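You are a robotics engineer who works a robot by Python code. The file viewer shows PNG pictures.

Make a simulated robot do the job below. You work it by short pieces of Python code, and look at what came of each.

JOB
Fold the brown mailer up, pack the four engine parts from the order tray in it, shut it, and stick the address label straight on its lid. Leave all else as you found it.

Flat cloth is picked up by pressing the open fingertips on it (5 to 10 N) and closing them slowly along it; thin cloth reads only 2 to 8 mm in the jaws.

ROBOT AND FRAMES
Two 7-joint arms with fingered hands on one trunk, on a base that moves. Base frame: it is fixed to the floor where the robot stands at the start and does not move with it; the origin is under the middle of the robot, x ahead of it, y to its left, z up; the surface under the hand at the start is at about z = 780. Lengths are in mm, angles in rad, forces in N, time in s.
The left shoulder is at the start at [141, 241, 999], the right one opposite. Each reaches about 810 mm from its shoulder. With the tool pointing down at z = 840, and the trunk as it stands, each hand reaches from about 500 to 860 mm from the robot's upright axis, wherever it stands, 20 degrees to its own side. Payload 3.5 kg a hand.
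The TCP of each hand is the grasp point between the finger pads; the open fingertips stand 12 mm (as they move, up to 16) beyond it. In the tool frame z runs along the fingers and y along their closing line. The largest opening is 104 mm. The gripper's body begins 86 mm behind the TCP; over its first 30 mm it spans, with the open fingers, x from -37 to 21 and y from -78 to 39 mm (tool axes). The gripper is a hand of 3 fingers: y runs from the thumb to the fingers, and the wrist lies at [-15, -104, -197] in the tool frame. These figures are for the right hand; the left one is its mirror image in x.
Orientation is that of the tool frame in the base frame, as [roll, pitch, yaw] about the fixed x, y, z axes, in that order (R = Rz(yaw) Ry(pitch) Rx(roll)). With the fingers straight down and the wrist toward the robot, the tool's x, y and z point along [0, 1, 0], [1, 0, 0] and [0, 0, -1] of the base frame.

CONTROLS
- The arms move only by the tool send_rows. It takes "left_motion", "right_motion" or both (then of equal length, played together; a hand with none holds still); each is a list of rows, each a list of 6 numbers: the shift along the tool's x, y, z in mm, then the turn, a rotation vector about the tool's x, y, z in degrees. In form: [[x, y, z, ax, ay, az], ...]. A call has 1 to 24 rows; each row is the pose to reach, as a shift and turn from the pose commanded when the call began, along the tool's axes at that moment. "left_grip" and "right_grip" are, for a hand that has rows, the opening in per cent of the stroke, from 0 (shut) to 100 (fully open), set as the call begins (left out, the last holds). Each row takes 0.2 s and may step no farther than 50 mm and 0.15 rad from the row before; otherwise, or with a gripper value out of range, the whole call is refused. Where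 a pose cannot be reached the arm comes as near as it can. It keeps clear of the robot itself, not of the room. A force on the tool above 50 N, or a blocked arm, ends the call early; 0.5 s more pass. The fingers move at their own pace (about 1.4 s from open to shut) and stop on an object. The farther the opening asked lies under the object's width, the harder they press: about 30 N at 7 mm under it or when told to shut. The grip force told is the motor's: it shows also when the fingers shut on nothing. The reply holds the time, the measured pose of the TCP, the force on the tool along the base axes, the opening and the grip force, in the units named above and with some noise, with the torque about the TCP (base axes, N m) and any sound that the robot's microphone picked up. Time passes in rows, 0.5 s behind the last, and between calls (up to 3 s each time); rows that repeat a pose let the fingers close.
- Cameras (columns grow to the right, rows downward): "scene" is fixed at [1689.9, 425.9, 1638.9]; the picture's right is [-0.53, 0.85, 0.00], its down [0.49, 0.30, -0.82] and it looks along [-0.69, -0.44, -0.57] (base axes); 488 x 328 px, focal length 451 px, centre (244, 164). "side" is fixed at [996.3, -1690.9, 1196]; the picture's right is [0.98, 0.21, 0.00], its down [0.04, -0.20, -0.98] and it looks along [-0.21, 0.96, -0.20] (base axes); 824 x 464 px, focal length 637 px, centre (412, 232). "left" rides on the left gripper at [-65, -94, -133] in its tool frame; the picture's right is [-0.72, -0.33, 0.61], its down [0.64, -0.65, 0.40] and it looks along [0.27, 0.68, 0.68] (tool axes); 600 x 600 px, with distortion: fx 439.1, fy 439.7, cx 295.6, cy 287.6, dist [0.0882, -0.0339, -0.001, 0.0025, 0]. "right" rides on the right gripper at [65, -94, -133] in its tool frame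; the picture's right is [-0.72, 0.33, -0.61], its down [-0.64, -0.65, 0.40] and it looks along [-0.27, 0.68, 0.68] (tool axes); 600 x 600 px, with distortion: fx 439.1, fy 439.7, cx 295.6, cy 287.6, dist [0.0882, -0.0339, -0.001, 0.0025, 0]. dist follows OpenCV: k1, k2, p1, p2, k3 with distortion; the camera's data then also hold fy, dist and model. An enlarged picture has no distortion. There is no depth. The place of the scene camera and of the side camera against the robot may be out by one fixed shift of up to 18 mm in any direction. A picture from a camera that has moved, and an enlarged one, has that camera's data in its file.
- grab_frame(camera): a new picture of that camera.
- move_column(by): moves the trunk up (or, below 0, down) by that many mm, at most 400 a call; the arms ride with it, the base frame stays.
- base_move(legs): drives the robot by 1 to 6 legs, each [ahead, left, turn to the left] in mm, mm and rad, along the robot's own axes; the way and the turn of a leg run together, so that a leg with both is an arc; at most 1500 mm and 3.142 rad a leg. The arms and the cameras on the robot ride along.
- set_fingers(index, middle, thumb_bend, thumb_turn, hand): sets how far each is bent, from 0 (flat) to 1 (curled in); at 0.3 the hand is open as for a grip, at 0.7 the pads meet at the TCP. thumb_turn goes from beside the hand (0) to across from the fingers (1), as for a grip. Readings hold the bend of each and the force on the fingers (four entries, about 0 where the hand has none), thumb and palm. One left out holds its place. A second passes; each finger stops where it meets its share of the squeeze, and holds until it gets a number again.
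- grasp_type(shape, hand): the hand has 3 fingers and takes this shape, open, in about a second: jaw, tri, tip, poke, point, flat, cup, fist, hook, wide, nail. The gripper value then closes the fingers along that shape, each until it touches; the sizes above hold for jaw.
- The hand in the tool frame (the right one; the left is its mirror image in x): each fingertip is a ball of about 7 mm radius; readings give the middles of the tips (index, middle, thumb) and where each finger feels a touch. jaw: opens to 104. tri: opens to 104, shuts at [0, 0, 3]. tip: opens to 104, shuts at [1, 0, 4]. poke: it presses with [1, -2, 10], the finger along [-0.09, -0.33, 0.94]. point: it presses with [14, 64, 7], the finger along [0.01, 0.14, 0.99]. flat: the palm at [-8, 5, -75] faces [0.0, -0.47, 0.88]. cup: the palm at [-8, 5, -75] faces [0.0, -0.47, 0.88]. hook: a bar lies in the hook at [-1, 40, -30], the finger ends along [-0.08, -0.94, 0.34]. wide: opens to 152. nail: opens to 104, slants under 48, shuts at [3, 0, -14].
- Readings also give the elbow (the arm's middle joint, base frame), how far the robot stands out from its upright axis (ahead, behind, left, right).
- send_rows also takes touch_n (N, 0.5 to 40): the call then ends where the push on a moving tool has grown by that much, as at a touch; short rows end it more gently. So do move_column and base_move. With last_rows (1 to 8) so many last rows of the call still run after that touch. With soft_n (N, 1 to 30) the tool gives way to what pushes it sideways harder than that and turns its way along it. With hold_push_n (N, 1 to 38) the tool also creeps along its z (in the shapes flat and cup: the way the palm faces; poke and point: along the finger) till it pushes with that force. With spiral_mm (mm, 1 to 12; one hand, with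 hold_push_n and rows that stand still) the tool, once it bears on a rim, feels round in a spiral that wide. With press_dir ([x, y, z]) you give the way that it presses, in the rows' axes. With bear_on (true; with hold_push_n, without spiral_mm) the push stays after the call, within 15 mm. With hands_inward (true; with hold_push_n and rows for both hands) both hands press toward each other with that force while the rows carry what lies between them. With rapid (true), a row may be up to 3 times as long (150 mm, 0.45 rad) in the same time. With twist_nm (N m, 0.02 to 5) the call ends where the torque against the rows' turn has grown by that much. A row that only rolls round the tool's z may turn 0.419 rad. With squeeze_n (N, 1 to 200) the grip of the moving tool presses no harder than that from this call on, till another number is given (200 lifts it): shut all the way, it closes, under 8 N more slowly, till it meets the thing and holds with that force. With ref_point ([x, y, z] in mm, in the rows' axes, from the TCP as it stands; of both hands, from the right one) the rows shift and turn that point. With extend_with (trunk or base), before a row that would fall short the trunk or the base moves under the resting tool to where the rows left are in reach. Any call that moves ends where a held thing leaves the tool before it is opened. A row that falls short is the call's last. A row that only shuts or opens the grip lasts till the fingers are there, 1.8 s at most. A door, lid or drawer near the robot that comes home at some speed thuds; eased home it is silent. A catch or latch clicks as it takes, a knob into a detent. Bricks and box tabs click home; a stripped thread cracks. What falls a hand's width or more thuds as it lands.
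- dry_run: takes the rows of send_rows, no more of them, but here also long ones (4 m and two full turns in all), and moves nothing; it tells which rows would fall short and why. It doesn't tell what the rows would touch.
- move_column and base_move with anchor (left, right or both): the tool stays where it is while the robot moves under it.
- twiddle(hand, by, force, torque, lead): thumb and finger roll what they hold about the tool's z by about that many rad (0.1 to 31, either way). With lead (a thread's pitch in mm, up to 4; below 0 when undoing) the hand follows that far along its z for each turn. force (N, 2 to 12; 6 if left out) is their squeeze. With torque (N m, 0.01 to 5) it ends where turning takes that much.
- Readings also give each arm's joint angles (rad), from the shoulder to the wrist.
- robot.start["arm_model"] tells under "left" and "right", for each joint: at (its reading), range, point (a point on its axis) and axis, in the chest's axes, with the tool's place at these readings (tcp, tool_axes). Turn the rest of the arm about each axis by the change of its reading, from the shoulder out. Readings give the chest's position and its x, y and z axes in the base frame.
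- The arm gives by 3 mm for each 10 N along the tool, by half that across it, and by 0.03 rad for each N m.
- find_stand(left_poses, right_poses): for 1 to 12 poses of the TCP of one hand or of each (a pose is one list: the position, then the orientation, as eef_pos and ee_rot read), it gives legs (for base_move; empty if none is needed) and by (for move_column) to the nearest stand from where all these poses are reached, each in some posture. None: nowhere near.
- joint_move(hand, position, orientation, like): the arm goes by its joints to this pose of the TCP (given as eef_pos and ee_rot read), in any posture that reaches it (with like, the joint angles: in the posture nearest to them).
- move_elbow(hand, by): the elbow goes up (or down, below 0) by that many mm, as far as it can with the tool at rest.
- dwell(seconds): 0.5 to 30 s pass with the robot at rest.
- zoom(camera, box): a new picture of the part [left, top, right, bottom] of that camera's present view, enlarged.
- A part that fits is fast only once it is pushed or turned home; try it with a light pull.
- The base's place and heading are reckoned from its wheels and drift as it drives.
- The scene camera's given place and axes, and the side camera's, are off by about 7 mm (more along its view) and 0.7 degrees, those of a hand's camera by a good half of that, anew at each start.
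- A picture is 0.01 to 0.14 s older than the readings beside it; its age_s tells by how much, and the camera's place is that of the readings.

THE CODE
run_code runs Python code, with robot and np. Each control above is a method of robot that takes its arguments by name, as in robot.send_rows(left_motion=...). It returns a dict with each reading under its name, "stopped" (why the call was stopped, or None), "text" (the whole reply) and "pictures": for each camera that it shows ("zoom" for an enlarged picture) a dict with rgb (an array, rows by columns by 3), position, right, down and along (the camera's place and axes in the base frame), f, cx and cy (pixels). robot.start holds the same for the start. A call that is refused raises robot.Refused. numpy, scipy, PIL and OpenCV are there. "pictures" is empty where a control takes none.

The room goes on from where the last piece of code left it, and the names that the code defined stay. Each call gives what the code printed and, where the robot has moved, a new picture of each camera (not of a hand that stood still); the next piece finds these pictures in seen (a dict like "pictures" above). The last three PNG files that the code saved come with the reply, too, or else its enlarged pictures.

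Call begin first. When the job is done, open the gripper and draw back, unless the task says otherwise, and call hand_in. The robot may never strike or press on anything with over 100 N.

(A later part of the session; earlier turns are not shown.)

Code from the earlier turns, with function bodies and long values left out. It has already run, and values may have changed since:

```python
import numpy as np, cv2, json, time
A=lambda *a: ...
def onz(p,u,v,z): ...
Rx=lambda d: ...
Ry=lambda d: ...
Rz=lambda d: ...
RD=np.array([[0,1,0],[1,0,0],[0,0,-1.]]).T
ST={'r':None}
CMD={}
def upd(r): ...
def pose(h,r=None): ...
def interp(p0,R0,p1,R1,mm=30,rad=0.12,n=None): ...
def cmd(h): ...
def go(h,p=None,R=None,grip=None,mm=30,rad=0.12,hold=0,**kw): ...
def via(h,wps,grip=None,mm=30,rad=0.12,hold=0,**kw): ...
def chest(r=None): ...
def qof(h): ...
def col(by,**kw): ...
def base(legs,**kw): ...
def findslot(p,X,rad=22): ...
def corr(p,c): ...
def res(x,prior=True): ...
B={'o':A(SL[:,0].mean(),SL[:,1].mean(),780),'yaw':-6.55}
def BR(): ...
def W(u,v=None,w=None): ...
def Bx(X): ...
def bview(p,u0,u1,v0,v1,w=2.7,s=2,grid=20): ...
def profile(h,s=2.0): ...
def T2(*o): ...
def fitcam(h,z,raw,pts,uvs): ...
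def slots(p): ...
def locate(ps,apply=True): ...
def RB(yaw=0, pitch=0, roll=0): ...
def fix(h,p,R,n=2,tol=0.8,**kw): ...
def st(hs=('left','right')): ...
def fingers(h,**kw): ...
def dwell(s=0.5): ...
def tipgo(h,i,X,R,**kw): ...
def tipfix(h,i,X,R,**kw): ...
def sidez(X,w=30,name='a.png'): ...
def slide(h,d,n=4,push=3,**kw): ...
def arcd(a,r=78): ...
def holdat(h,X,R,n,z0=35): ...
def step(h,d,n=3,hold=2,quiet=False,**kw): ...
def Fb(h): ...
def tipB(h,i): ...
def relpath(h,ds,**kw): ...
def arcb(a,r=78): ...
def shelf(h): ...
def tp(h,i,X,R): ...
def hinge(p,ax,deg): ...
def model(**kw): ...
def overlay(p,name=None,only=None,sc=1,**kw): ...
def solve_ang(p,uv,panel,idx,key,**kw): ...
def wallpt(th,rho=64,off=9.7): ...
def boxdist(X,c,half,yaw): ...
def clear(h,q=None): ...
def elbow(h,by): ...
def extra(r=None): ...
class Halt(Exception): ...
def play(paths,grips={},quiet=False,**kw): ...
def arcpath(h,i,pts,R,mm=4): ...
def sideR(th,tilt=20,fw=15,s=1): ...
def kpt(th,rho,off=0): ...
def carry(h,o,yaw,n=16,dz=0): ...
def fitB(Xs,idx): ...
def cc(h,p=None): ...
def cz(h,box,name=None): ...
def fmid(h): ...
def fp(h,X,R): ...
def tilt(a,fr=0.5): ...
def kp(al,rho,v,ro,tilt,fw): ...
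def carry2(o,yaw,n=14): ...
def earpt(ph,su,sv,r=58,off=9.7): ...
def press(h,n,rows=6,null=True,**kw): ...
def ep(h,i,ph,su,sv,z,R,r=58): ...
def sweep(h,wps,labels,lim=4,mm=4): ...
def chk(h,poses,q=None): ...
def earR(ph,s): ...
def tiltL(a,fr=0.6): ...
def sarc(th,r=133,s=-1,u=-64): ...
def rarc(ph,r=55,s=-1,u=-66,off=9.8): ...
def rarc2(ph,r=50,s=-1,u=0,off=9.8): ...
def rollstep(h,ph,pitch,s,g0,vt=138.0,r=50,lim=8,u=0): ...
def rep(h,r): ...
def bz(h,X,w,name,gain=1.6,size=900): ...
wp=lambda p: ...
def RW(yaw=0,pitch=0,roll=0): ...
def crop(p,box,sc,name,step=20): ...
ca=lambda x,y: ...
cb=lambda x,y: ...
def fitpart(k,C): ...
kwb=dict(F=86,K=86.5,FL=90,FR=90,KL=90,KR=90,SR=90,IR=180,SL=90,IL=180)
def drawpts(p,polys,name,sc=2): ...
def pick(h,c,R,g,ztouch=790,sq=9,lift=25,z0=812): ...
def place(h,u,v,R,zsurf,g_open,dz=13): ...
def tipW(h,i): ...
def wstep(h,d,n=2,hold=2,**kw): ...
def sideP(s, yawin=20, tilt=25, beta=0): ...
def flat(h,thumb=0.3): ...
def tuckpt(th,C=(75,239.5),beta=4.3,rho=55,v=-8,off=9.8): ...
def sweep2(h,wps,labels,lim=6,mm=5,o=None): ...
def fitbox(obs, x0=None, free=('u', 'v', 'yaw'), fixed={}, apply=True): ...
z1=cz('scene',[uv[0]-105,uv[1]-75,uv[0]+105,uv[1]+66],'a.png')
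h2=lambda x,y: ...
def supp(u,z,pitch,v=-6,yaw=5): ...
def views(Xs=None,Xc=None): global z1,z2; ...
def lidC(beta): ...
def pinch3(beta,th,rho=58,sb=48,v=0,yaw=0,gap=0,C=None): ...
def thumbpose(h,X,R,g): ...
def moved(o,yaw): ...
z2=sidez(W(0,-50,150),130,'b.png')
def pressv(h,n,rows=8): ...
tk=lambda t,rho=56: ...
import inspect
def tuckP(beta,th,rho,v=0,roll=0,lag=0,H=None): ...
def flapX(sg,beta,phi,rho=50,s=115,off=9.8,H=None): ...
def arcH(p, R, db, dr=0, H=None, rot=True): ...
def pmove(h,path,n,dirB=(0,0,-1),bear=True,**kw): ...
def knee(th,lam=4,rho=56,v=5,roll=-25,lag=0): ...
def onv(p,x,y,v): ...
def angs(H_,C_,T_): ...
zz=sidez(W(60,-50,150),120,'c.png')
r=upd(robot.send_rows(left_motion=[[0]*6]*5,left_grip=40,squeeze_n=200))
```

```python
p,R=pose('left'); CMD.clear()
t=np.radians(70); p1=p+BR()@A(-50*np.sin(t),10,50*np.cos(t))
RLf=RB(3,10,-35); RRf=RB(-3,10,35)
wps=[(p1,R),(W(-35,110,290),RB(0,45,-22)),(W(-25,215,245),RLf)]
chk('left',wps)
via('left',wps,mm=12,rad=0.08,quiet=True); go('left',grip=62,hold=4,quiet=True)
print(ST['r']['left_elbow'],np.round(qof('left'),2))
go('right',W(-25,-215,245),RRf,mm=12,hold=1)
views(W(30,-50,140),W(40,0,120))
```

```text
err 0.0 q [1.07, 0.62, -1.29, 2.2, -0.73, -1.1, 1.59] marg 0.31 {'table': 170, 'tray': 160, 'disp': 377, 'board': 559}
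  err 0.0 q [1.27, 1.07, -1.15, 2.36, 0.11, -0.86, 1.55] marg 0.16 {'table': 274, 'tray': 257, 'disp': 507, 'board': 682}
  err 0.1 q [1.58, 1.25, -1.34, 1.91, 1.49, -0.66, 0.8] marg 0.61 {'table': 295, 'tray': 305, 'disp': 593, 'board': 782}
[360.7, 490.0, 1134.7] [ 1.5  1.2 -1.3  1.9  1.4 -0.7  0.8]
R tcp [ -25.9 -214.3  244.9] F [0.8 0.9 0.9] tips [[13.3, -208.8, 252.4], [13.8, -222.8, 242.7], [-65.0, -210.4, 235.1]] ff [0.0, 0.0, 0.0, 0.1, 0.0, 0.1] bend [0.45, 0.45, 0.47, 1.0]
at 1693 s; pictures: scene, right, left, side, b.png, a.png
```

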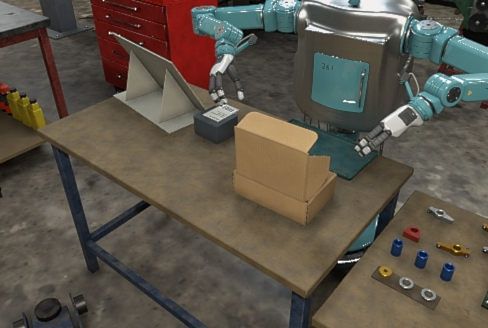

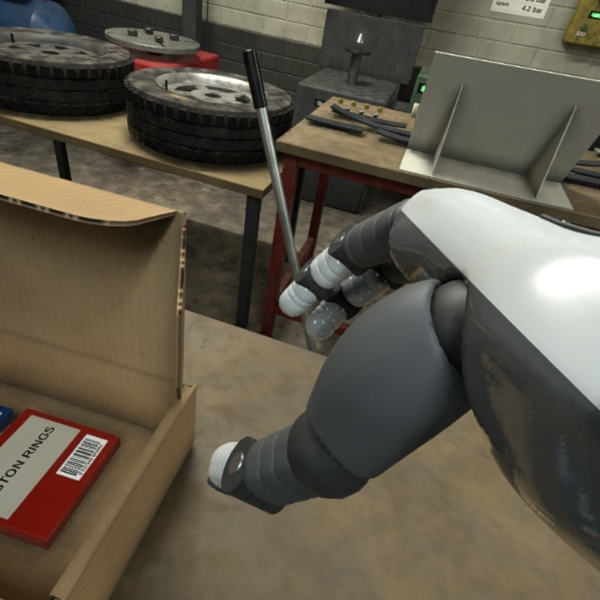

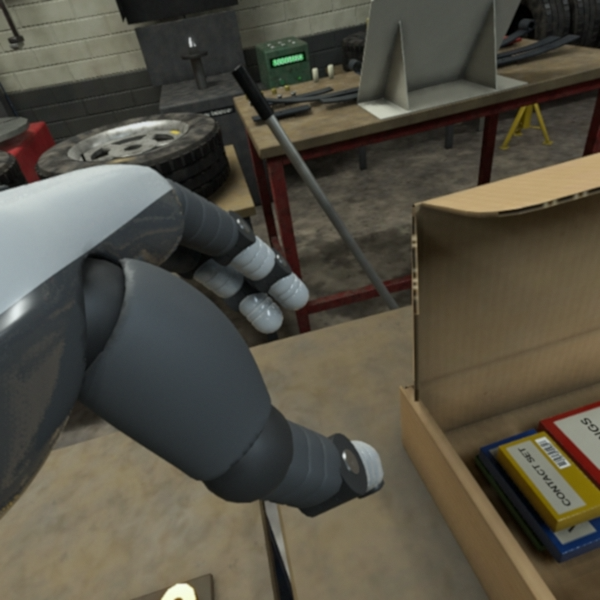

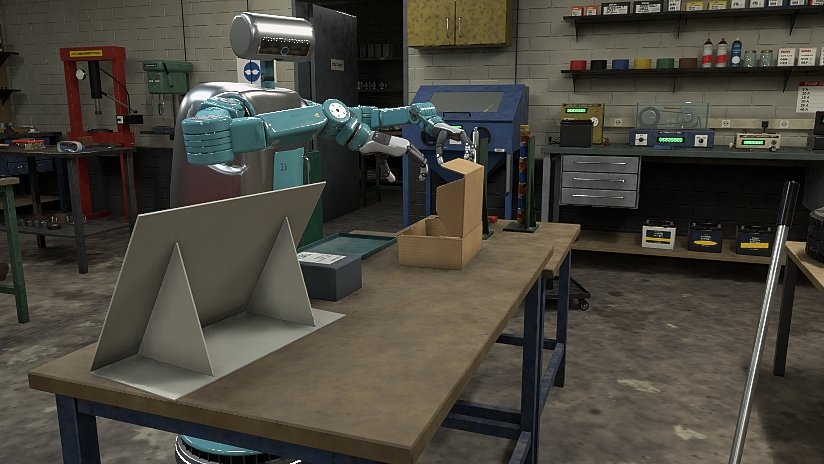

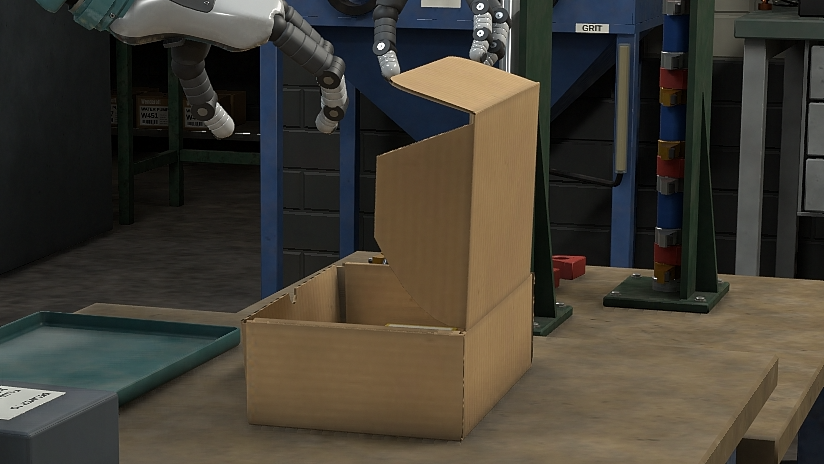

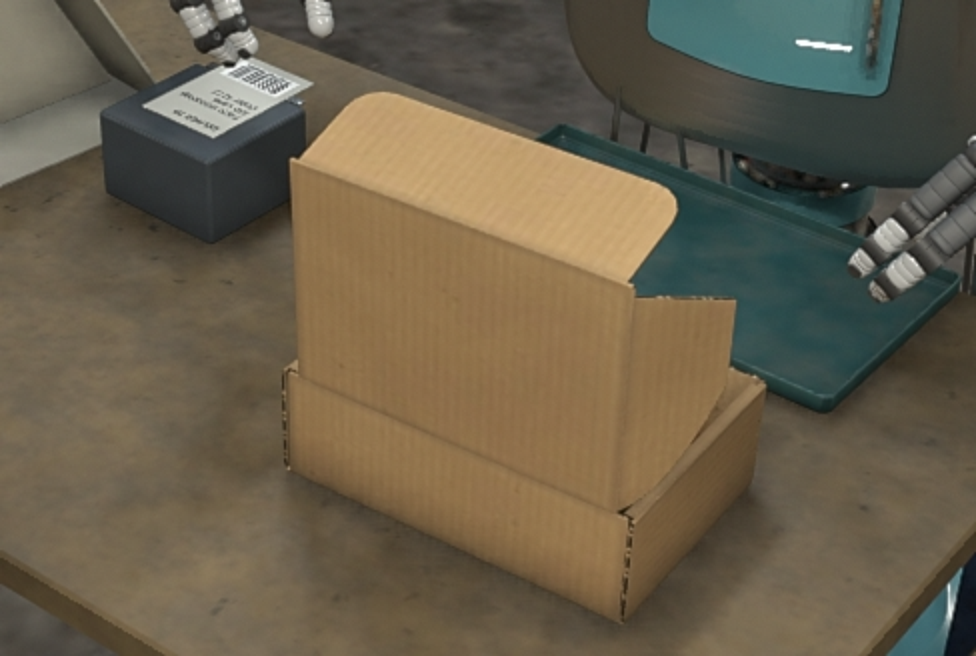

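```python
pl=seen['left']; pr=seen['right']
obs=[(z2,(248,422),None,(-84.8,-129,0)),(z2,(461,440),None,(84.8,-129,0)),(z2,(532,363),None,(84.8,129,0)),(z2,(474,113),'LID',1),(z2,(377,156),'DR',6),(z2,(539,84),'LID',2),
(z1,h2(288,471),None,(84.8,-129,0)),(z1,h2(622,623),None,(84.8,129,0)),(z1,h2(752,484),None,(-84.8,129,0)),(z1,h2(291,159),'LID',1),(z1,h2(634,286),'LID',2),(z1,h2(736,300),'DL',6),
(pl,(415,205),'LID',2),(pr,(184,212),'LID',1)]
d=fitbox(obs,free=('u','v','yaw','LID','DL','DR'),x0={'DL':60,'DR':60})
print(B); LD=d
overlay(z2,'b.png',**kwb,LID=d['LID'],TK=72,DL=d['DL'],DR=d['DR'])
overlay(cc('left'),'c.png',sc=1.5,**kwb,LID=d['LID'],TK=72,DL=d['DL'],DR=d['DR'])
overlay(cc('right'),'a.png',sc=1.5,**kwb,LID=d['LID'],TK=72,DL=d['DL'],DR=d['DR'])
```

```text
{'u': 3.6, 'v': -0.6, 'yaw': 1.2, 'LID': 0.3, 'DL': 60.2, 'DR': 60.7} res [-4.6, 3.9, 0.4, 3.3, 0.5, 3.8, -3.3, 1.3, -0.9, 1.6, -3.6, -1.0, -4.2, -1.7, -1.3, 1.9, -0.8, -0.3, -0.4, -1.1, -1.5, -0.6, -0.2, 0.2, -8.3, 4.0, 2.3, -7.9]
{'o': array([717.1, -14.5, 780. ]), 'yaw': -5.5}
at 1693 s; pictures: b.png, c.png, a.png
```

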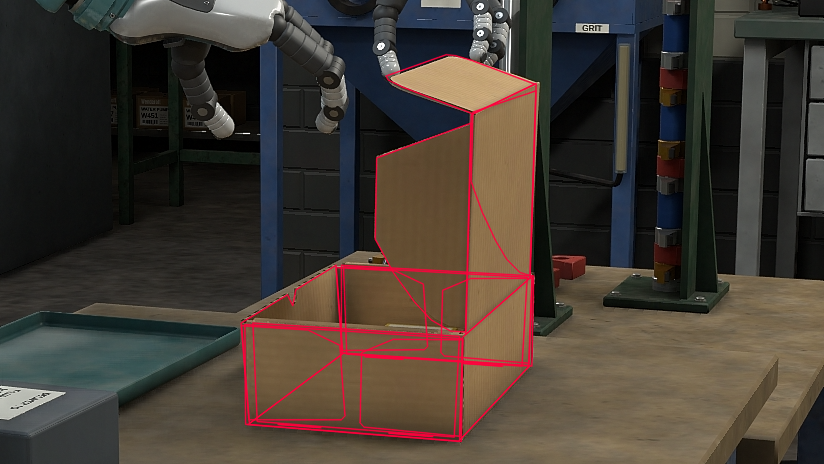

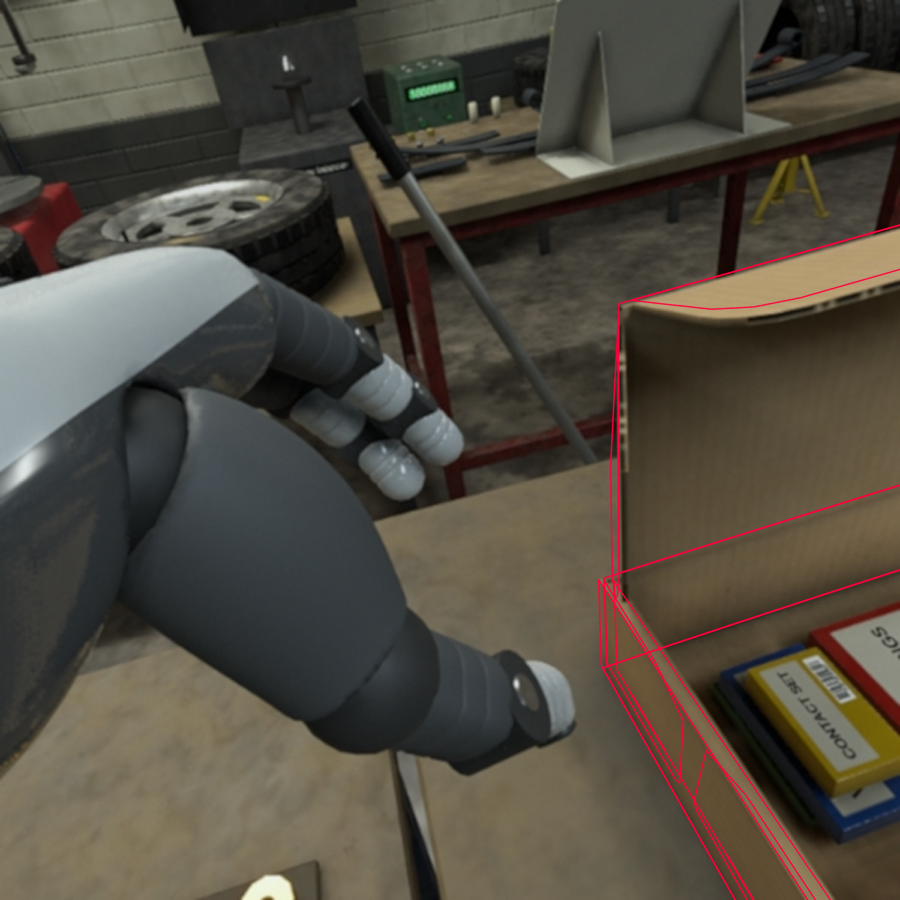

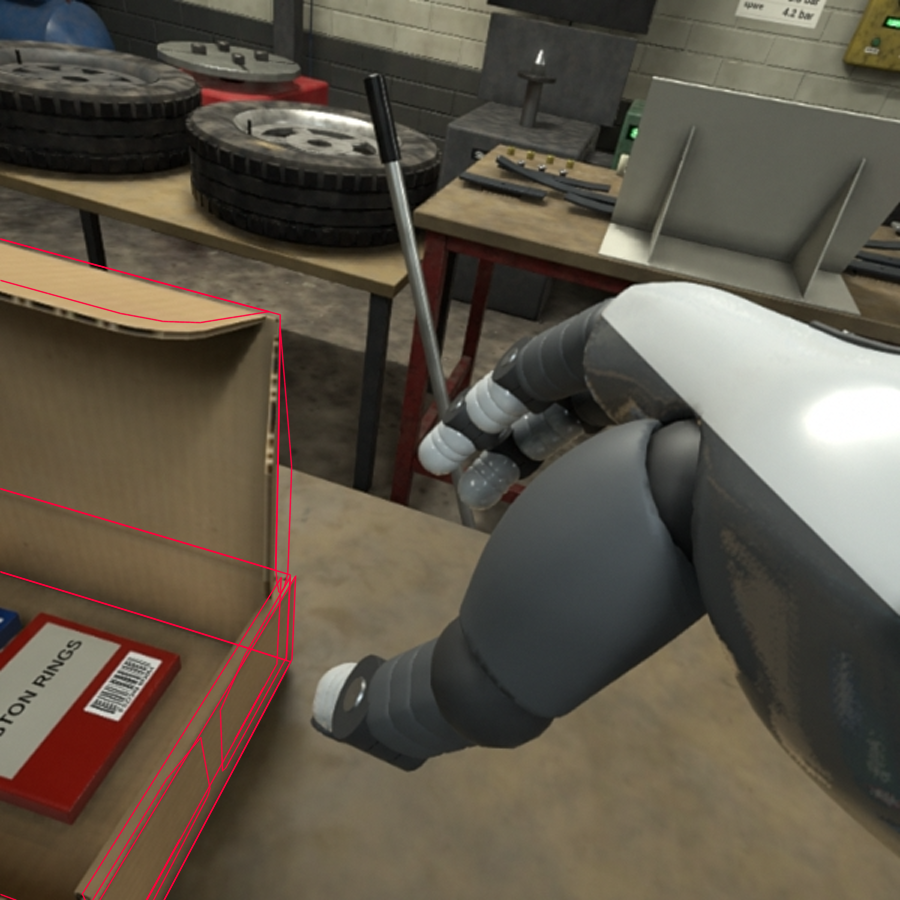

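```python
RHO,SS=37,124
def both(seq,mm=3,quiet=True,hold=0,**kw):
    # seq: list of (beta,phi,off)
    paths={}
    for h,sg,R in (('left',1,RLf),('right',-1,RRf)):
        p0,R0=cmd(h); path=[]
        for b,f,off in seq:
            p1,_=tp(h,0,flapX(sg,b,f,RHO,SS,off),R); path.append((p1,R))
        paths[h]=path
    out={h:[] for h in paths}
    prev={h:cmd(h) for h in paths}
    for i in range(len(seq)):
        n=max(1,int(np.ceil(max(np.linalg.norm(paths[h][i][0]-prev[h][0]) for h in paths)/mm)))
        for h in paths:
            out[h]+=interp(*prev[h],*paths[h][i],n=n); prev[h]=paths[h][i]
    for h in out: out[h]+=[out[h][-1]]*hold
    r=play(out,quiet=True,**kw)
    print(seq[-1],'L',tipB('left',0),Fb('left'),r['left_finger forces'][:2],'| R',tipB('right',0),Fb('right'),r['right_finger forces'][:2])
    return r
CMD.clear()
both([(0,63,55),(0,63,18)],mm=10,hold=1)
both([(0,63,10),(2,72,10)],mm=2.5)
both([(5,82,10)],mm=2.5)
both([(8,93,10)],mm=2.5,hold=1)
views(W(30,-50,140),W(40,0,120))
```

```text
(0, 63, 18) L [ 59.5 146.8 205.1] [-0.1 -0.  -0.5] [0.0, 0.1] | R [  57.5 -149.9  204.4] [-0.7  0.  -0.9] [0.1, 0.0]
(2, 72, 10) L [ 47.2 137.9 199.8] [-0.5  1.2 -0.2] [0.5, 0.0] | R [  47.2 -138.4  201.3] [-0.3 -1.3 -0.3] [0.5, 0.0]
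(5, 82, 10) L [ 37.5 130.3 200. ] [-0.1  1.   0. ] [1.1, 0.1] | R [  36.3 -132.1  201. ] [ 0.2 -1.1 -0.7] [1.2, 0.0]
(8, 93, 10) L [ 25.2 123.6 198.8] [0.4 1.  0.3] [1.4, 0.1] | R [  29.7 -125.9  197.5] [ 0.3 -2.8  1.1] [1.9, 0.1]
at 1702 s; pictures: scene, right, left, side, b.png, a.png
```

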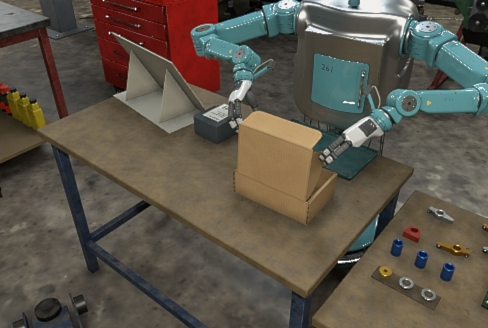

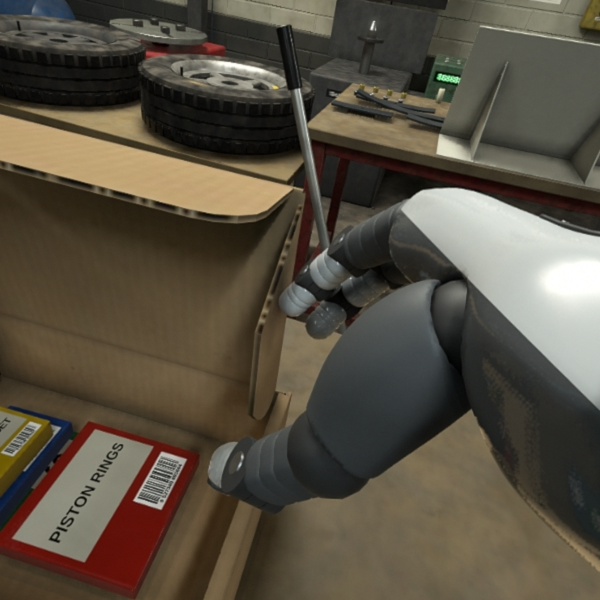

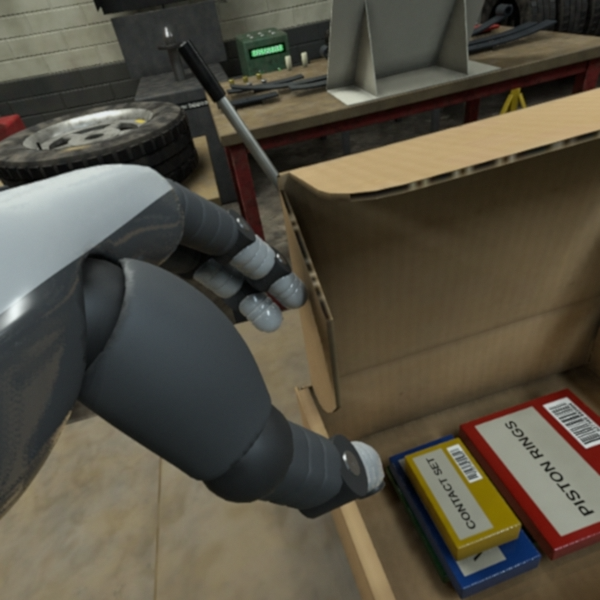

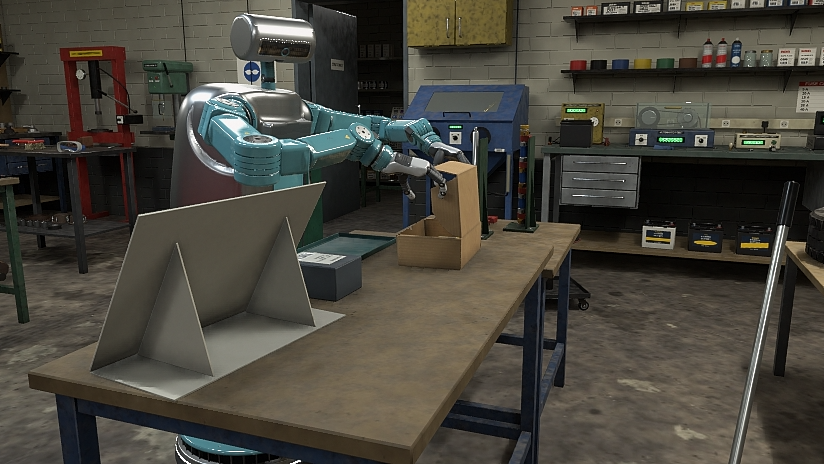

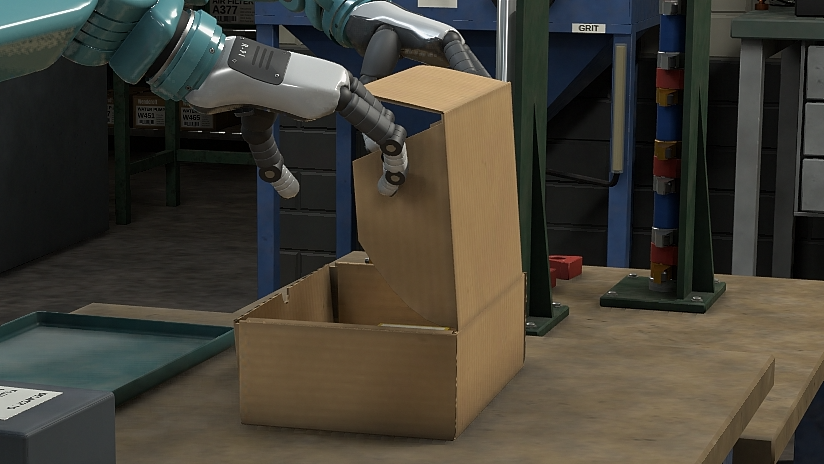

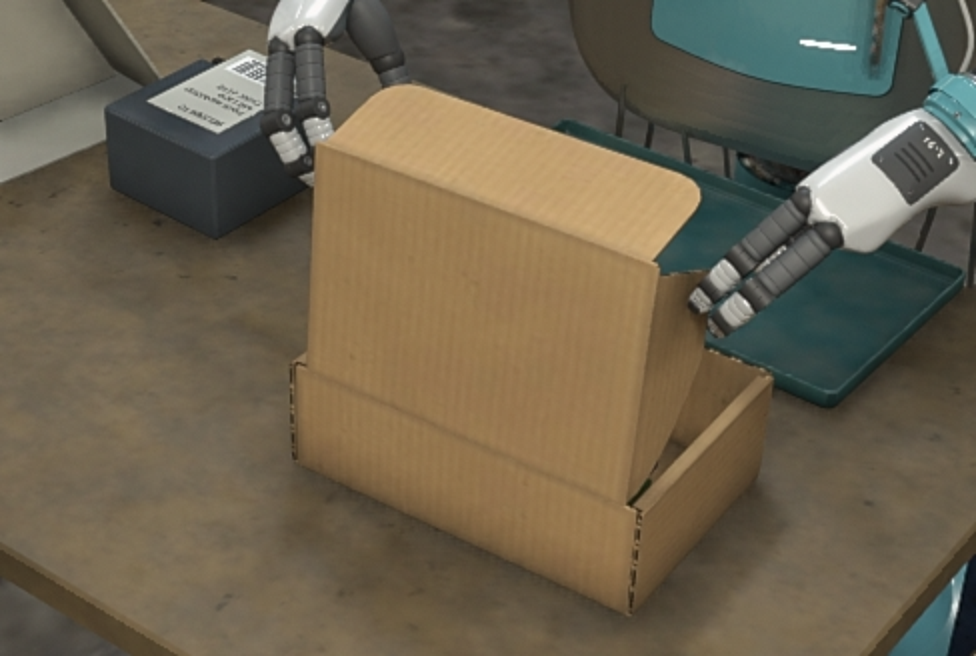

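```python
pl=seen['left']; pr=seen['right']
obs=[(z2,(241,422),None,(-84.8,-129,0)),(z2,(454,440),None,(84.8,-129,0)),(z2,(524,363),None,(84.8,129,0)),(z2,(443,112),'LID',1),(z2,(353,162),'DR',6),(z2,(511,84),'LID',2),
(z1,h2(295,459),None,(84.8,-129,0)),(z1,h2(629,615),None,(84.8,129,0)),(z1,h2(758,477),None,(-84.8,129,0)),(z1,h2(316,144),'LID',1),(z1,h2(659,266),'LID',2),
(pl,(331,318),'DL',6),(pr,(257,330),'DR',6)]
d=fitbox(obs,free=('u','v','yaw','LID','DL','DR'),x0={'DL':90,'DR':90,'LID':8})
print(B); st()
overlay(cc('left'),'c.png',sc=1.5,only=['LID','DL','IL','SL'],**kwb,LID=d['LID'],TK=76,DL=d['DL'],DR=d['DR'])
overlay(cc('right'),'a.png',sc=1.5,only=['LID','DR','IR','SR'],**kwb,LID=d['LID'],TK=76,DL=d['DL'],DR=d['DR'])
```

```text
{'u': -3.1, 'v': 3.4, 'yaw': -0.1, 'LID': 6.3, 'DL': 95.4, 'DR': 88.1} res [-3.5, 2.4, 0.7, 1.8, 2.7, 2.7, -1.7, 1.8, -0.9, -1.6, -1.6, -1.3, -1.9, 1.7, 1.0, 3.4, 2.0, 0.8, 1.8, -1.3, -0.1, 0.6, 0.5, 1.3, 0.8, -3.5]
{'o': array([714.3, -10.8, 780. ]), 'yaw': -5.6}
L tcp [-10.5 126.2 191.4] F [0.4 1.  0.3] tips [[28.1, 120.3, 198.8], [29.4, 134.0, 188.8], [-49.7, 123.1, 182.0]] ff [1.4, 0.1, 0.0, 0.0, 0.0, 0.1] bend [0.46, 0.45, 0.46, 0.99]
R tcp [  -6.7 -133.1  191.1] F [ 0.3 -2.8  1.1] tips [[33.0, -129.2, 197.5], [32.8, -142.8, 188.6], [-45.6, -128.0, 181.5]] ff [1.9, 0.1, 0.1, 0.0, 0.0, 0.0] bend [0.45, 0.45, 0.47, 1.0]
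at 1702 s; pictures: c.png, a.png
```

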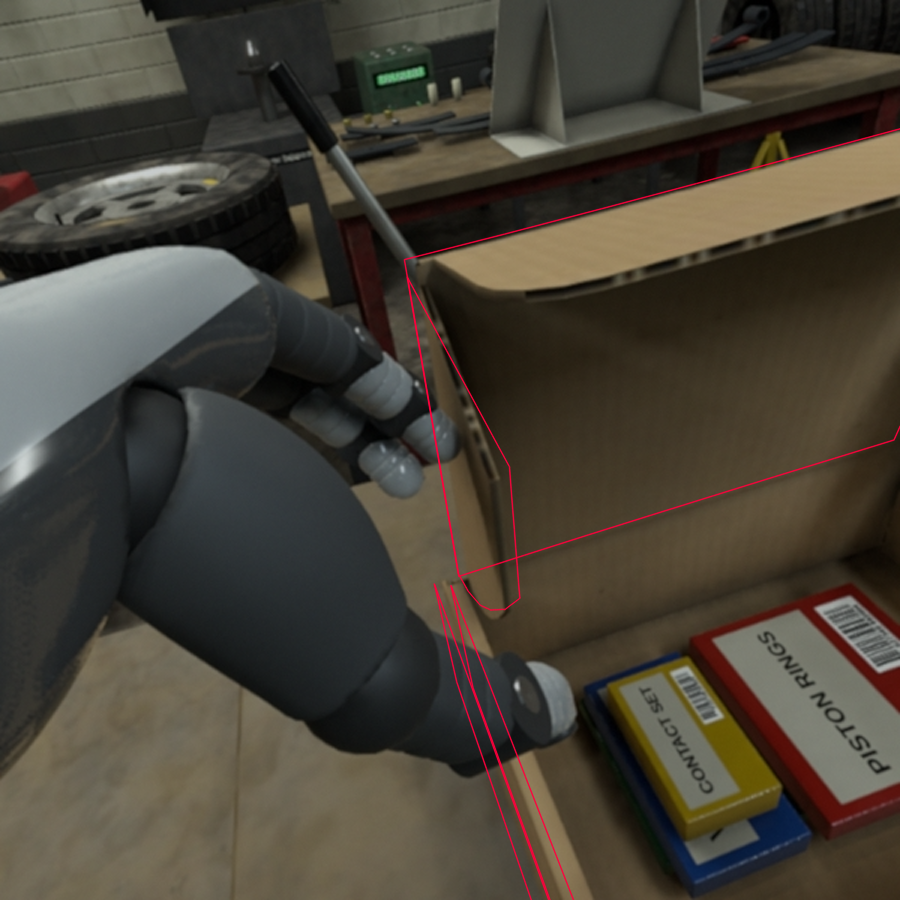

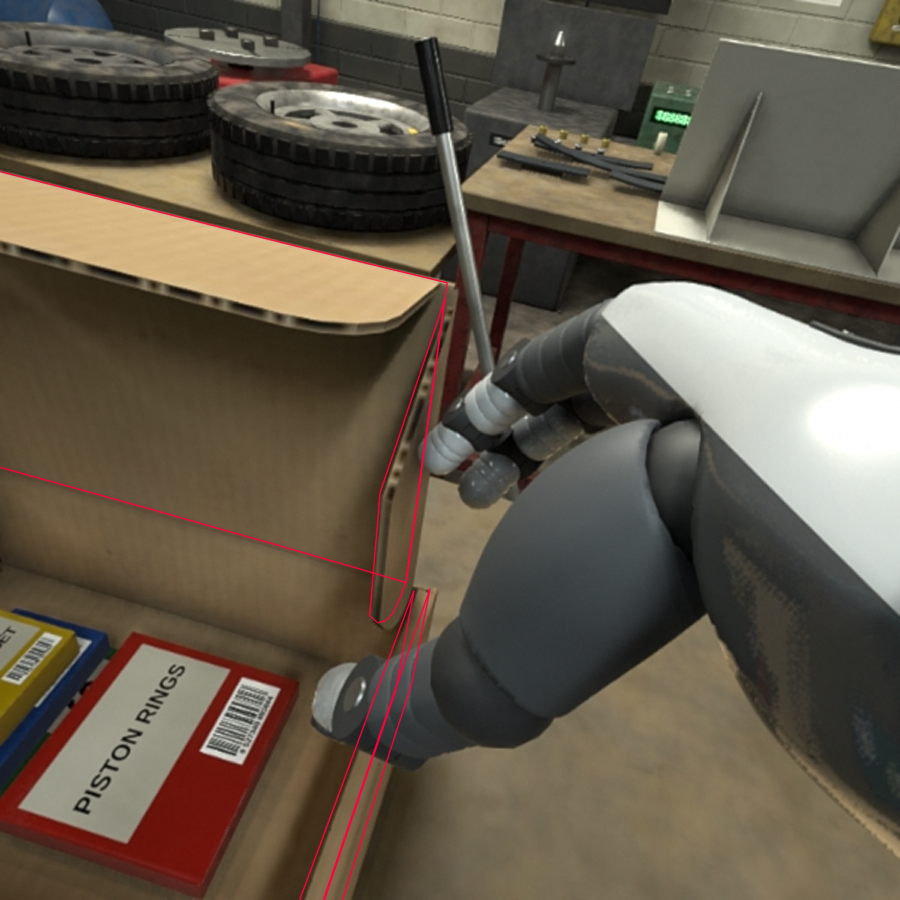

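```python
TIP0={}
for h,dv in (('left',0),('right',3.5)):
    p,R=cmd(h); TIP0[h]=p+R@A(ST['r'][h+'_fingertips'][0])+BR()@A(0,dv,0)
print({h:Bx(x) for h,x in TIP0.items()})
OFF={h:A(ST['r'][h+'_fingertips'][0]) for h in TIP0}
def lower(db0,db1,dr0=0,dr1=0,n=None,hold=0):
    n=n or max(2,int(abs(db1-db0)/1.2))
    out={}
    for h,R in (('left',RLf),('right',RRf)):
        out[h]=[(arcH(TIP0[h],R,db0+(db1-db0)*k,dr0+(dr1-dr0)*k)[0]-R@OFF[h],R) for k in np.r_[np.linspace(1/n,1,n),[1]*hold]]
    r=play(out,quiet=True)
    print(db1,'L',tipB('left',0),Fb('left'),r['left_finger forces'][:2],'| R',tipB('right',0),Fb('right'),r['right_finger forces'][:2])
lower(0,0,0,-1,n=3)
lower(0,9,-1,-2); lower(9,18,-2,-2.5); lower(18,26,-2.5,-3)
views(W(30,-50,140),W(40,0,120))
```

```text
{'left': array([ 30.3, 119.9, 198.1]), 'right': array([  32.7, -123.8,  196.4])}
0 L [ 28.9 118.8 198.8] [-0.6  2.2 -0.1] [1.3, 0.1] | R [  31.7 -126.6  198.4] [-0.1 -1.1 -0.3] [1.6, 0.1]
9 L [ 12.4 119.7 189. ] [1.  1.5 0.4] [1.4, 0.0] | R [  16.7 -122.   185.9] [ 1.4 -1.6  0.6] [1.6, 0.0]
18 L [ -3.8 120.2 176.7] [0.6 1.3 0.8] [1.1, 0.0] | R [   0.3 -122.   174.4] [-0.  -0.8  0. ] [1.1, 0.0]
26 L [-15.1 118.6 164.3] [-0.5 -0.4 -0.1] [0.1, 0.0] | R [ -13.6 -123.6  161.1] [-0.2  0.1 -0.1] [0.0, 0.0]
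Traceback (most recent call last):
  File "code236", line 15, in <module>
    views(W(30,-50,140),W(40,0,120))
    ~~~~~^^^^^^^^^^^^^^^^^^^^^^^^^^^
  File "code174", line 4, in views
    z2=sidez(W(10,-50,140) if Xs is None else Xs,120,'b.png')
  File "code26", line 11, in sidez
    sd=cc('side');uv=proj(sd,X)[0]; return cz('side',[uv[0]-w,uv[1]-w*.563,uv[0]+w,uv[1]+w*.563],name)
  File "code58", line 6, in cc
    if h in('scene','side'): q['position']=q['position']+OFF
                                           ~~~~~~~~~~~~~^~~~
TypeError: unsupported operand type(s) for +: 'float' and 'dict'
at 1708 s; pictures: scene, right, left, side
```

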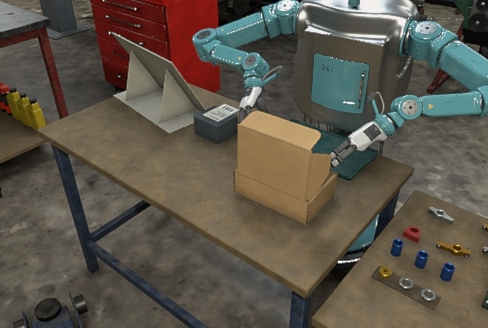

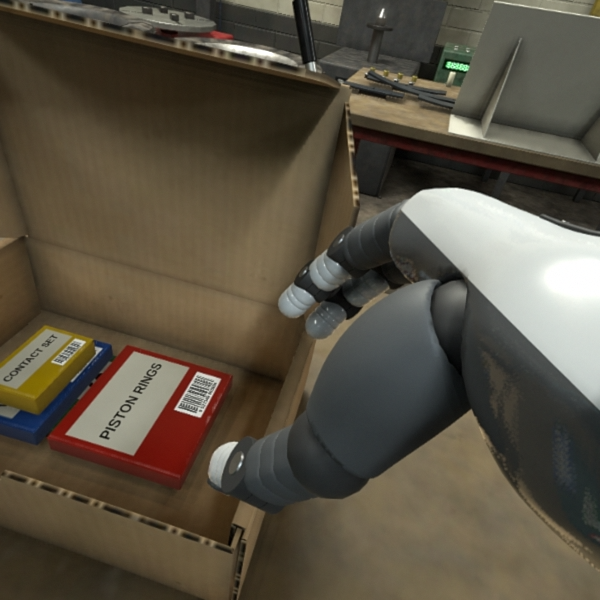

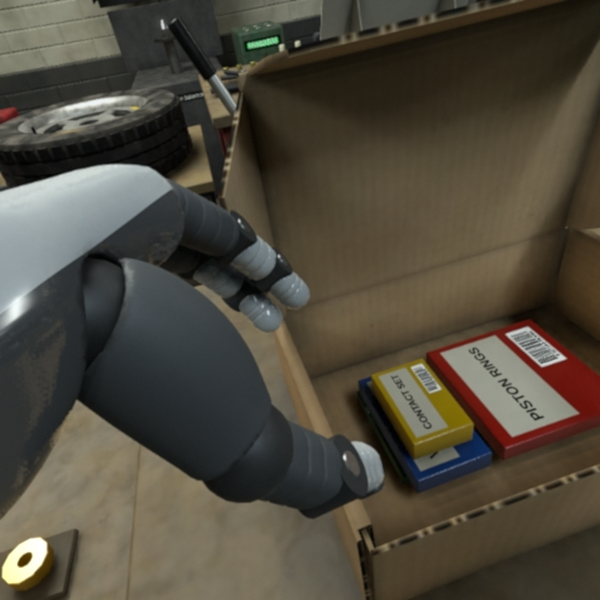

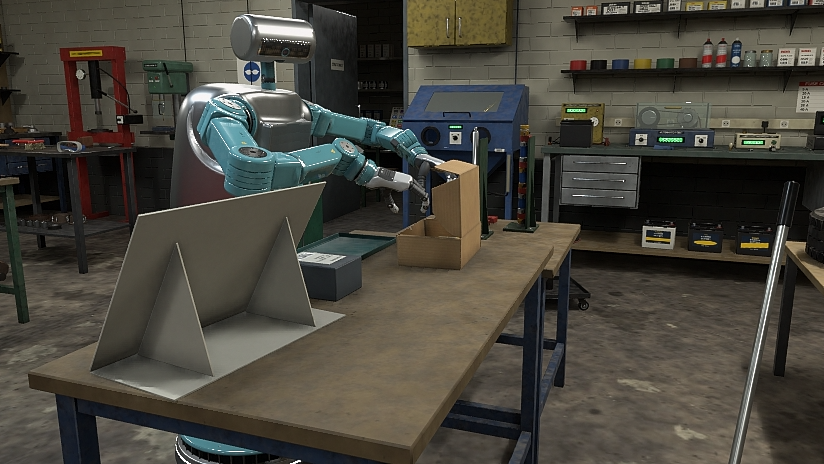

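```python
TOFF=OFF
OFF=A(z2['position'])-A(seen['side']['position']); print(OFF, A(z1['position'])-A(seen['scene']['position']))
CMD.clear()
go('left',grip=45,hold=1,quiet=True) if False else None
pa={}
for h,sg in (('left',1),('right',-1)):
    p,R=pose(h); p1=p+BR()@A(-18,0,0); p2=p1+BR()@A(0,sg*85,25)
    pa[h]=interp(p,R,p1,R,n=3)+interp(p1,R,p2,R,n=8)
play(pa)
views(W(30,-50,140),W(40,0,120))
```

```text
[ 4.1 -7.9  7.5] [ 8.6 15.   5.3]
L tcp [-71.4 209.3 180.4] F [-0.6 -0.2  0.1] tips [[-33.2, 203.4, 187.7], [-31.4, 216.9, 177.8], [-110.6, 206.2, 171.0]] ff [0.0, 0.0, 0.1, 0.0, 0.1, 0.0] bend [0.45, 0.45, 0.46, 0.99]
R tcp [ -68.4 -211.2  180.6] F [ 0.1 -0.2 -0.5] tips [[-28.9, -206.6, 187.6], [-29.0, -220.5, 177.7], [-107.5, -206.5, 171.3]] ff [0.0, 0.1, 0.0, 0.1, 0.0, 0.0] bend [0.45, 0.45, 0.47, 1.0]
at 1711 s; pictures: scene, right, left, side, b.png, a.png
```

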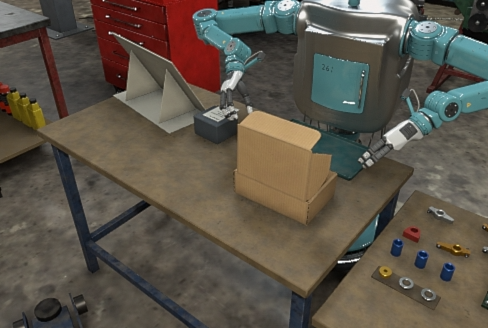

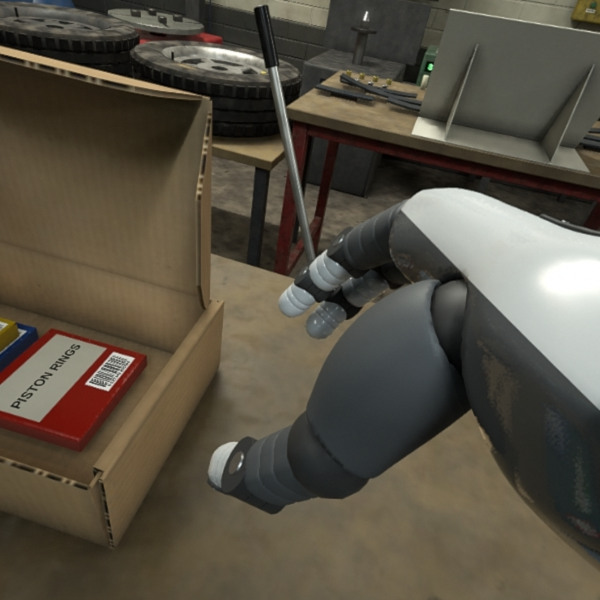

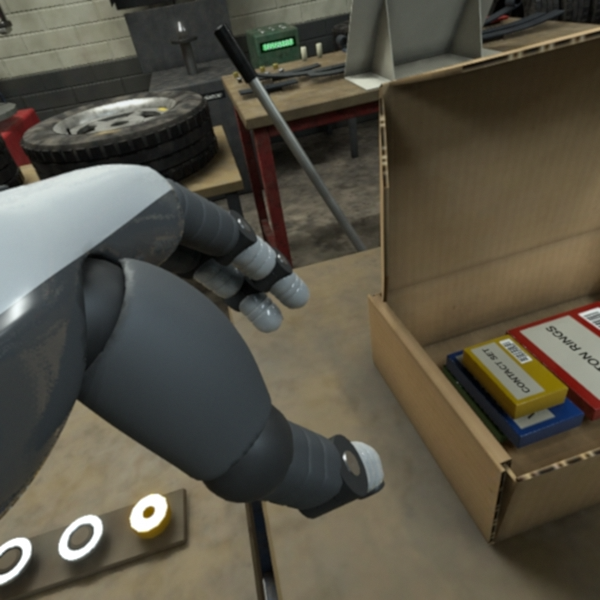

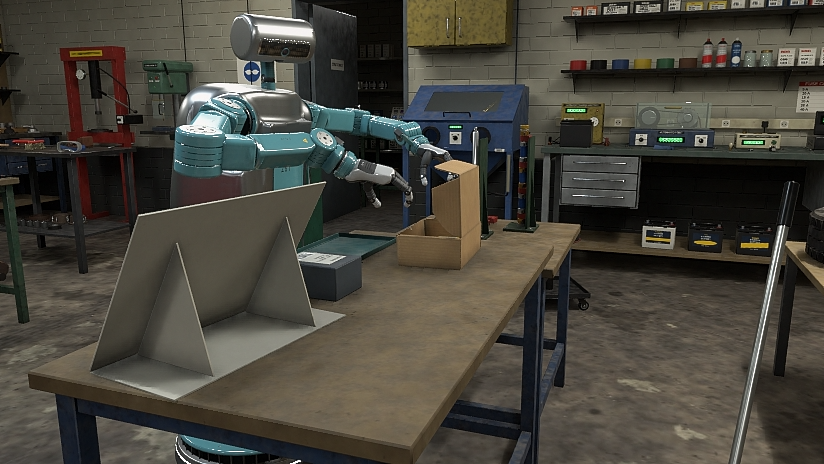

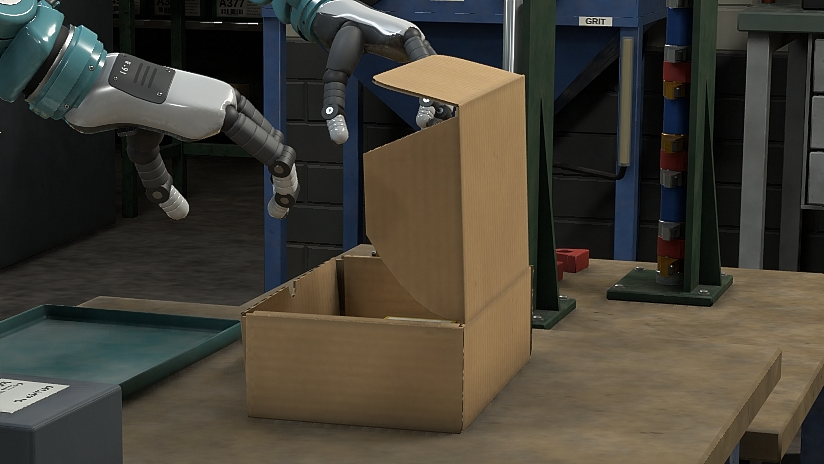

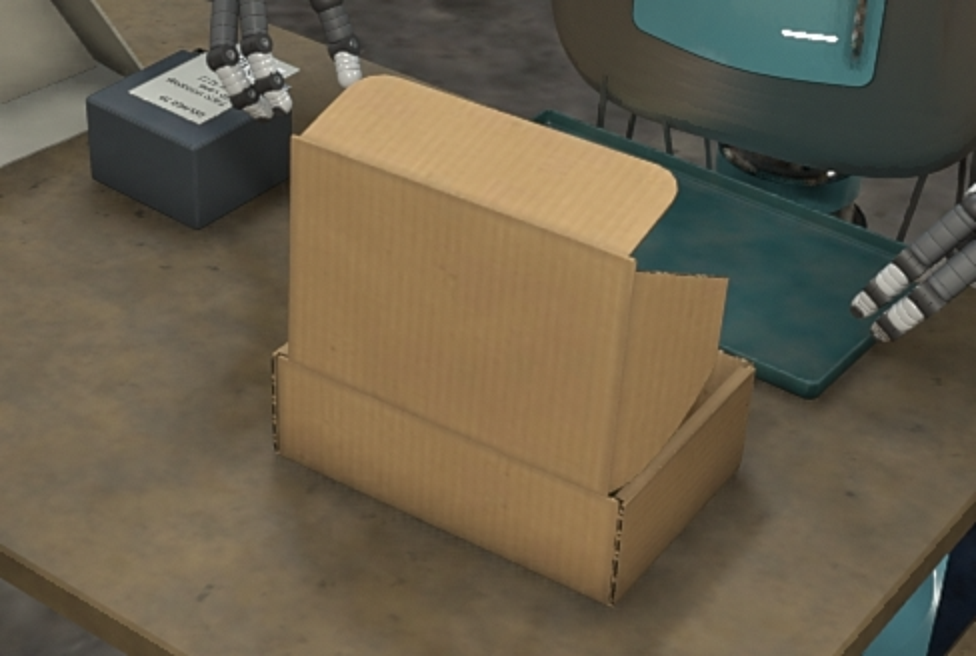

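```python
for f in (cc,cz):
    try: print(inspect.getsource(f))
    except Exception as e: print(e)
import linecache
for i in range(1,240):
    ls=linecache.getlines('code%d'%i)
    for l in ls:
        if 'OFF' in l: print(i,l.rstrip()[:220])
g=robot.grab_frame(camera='side')['pictures']['side']; print(g['position'],seen['side']['position'],robot.start['pictures']['side']['position'],z2['position'],zz['position'])
g=robot.grab_frame(camera='scene')['pictures']['scene']; print(g['position'],seen['scene']['position'],robot.start['pictures']['scene']['position'],z1['position'])
```

```text
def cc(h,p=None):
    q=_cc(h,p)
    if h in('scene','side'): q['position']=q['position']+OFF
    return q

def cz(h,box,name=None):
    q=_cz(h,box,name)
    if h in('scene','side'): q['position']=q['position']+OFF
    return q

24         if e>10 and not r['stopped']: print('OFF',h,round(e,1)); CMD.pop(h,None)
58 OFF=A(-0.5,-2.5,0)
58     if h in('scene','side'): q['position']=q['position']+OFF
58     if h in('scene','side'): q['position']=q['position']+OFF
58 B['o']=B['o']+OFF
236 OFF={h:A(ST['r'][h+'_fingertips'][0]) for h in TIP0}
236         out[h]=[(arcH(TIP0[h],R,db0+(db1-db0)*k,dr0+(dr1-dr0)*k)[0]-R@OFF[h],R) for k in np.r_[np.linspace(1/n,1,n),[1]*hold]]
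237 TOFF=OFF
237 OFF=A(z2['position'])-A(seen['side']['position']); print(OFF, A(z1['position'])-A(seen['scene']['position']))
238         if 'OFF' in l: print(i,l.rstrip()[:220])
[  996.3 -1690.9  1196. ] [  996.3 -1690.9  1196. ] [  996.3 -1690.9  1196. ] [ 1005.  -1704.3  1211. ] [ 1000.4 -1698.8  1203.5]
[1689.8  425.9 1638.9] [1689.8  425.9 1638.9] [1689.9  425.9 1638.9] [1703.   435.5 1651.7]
at 1711 s; pictures: none, as the robot has not moved
```

```python
OFF=A(-0.5,-2.5,0)
def RCB(sg,pitch,yawin=22,roll=38): return BR()@Ry(-pitch)@Rz(-sg*yawin)@Rx(-sg*roll)@RD
CMD.clear()
pa={}
for h,sg in (('left',1),('right',-1)):
    p,R=pose(h); pa[h]=interp(p,R,W(25,sg*215,215),RCB(sg,12),mm=12)
play(pa,grips={'left':46,'right':46},quiet=True); dwell(0.6); st()
print(ST['r']['left_fingertips'],ST['r']['right_fingertips'],clear('right'),np.round(qof('left'),2),np.round(qof('right'),2))
views(W(30,-50,140),W(40,0,120))
```

```text
L tcp [ 25.1 215.3 212.7] F [0.3 0.9 0.3] tips [[50.5, 196.2, 218.4], [58.1, 208.9, 209.8], [-4.3, 225.7, 203.9]] ff [0.1, 0.0, 0.0, 0.0, 0.1, 0.0] bend [0.52, 0.52, 0.52, 1.0]
R tcp [  23.5 -215.7  212.7] F [-0.3 -0.6 -0.6] tips [[49.4, -197.5, 218.7], [56.5, -209.8, 209.6], [-4.3, -226.8, 204.0]] ff [0.0, 0.0, 0.1, 0.1, 0.0, 0.1] bend [0.52, 0.52, 0.51, 1.0]
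[[-6.6, 31.3, 4.7], [10.5, 31.8, 4.0], [0.2, -32.2, 3.1]] [[5.8, 31.4, 4.1], [-11.1, 31.5, 4.1], [-1.2, -31.1, 2.3]] {'table': 263, 'tray': 284, 'disp': 196, 'board': 112} [ 1.5  0.9 -1.2  1.3  2.1 -0.9 -0.2] [ 1.5  1.1 -1.4  1.7  1.8 -0.6  0.3]
at 1714 s; pictures: scene, right, left, side, b.png, a.png
```

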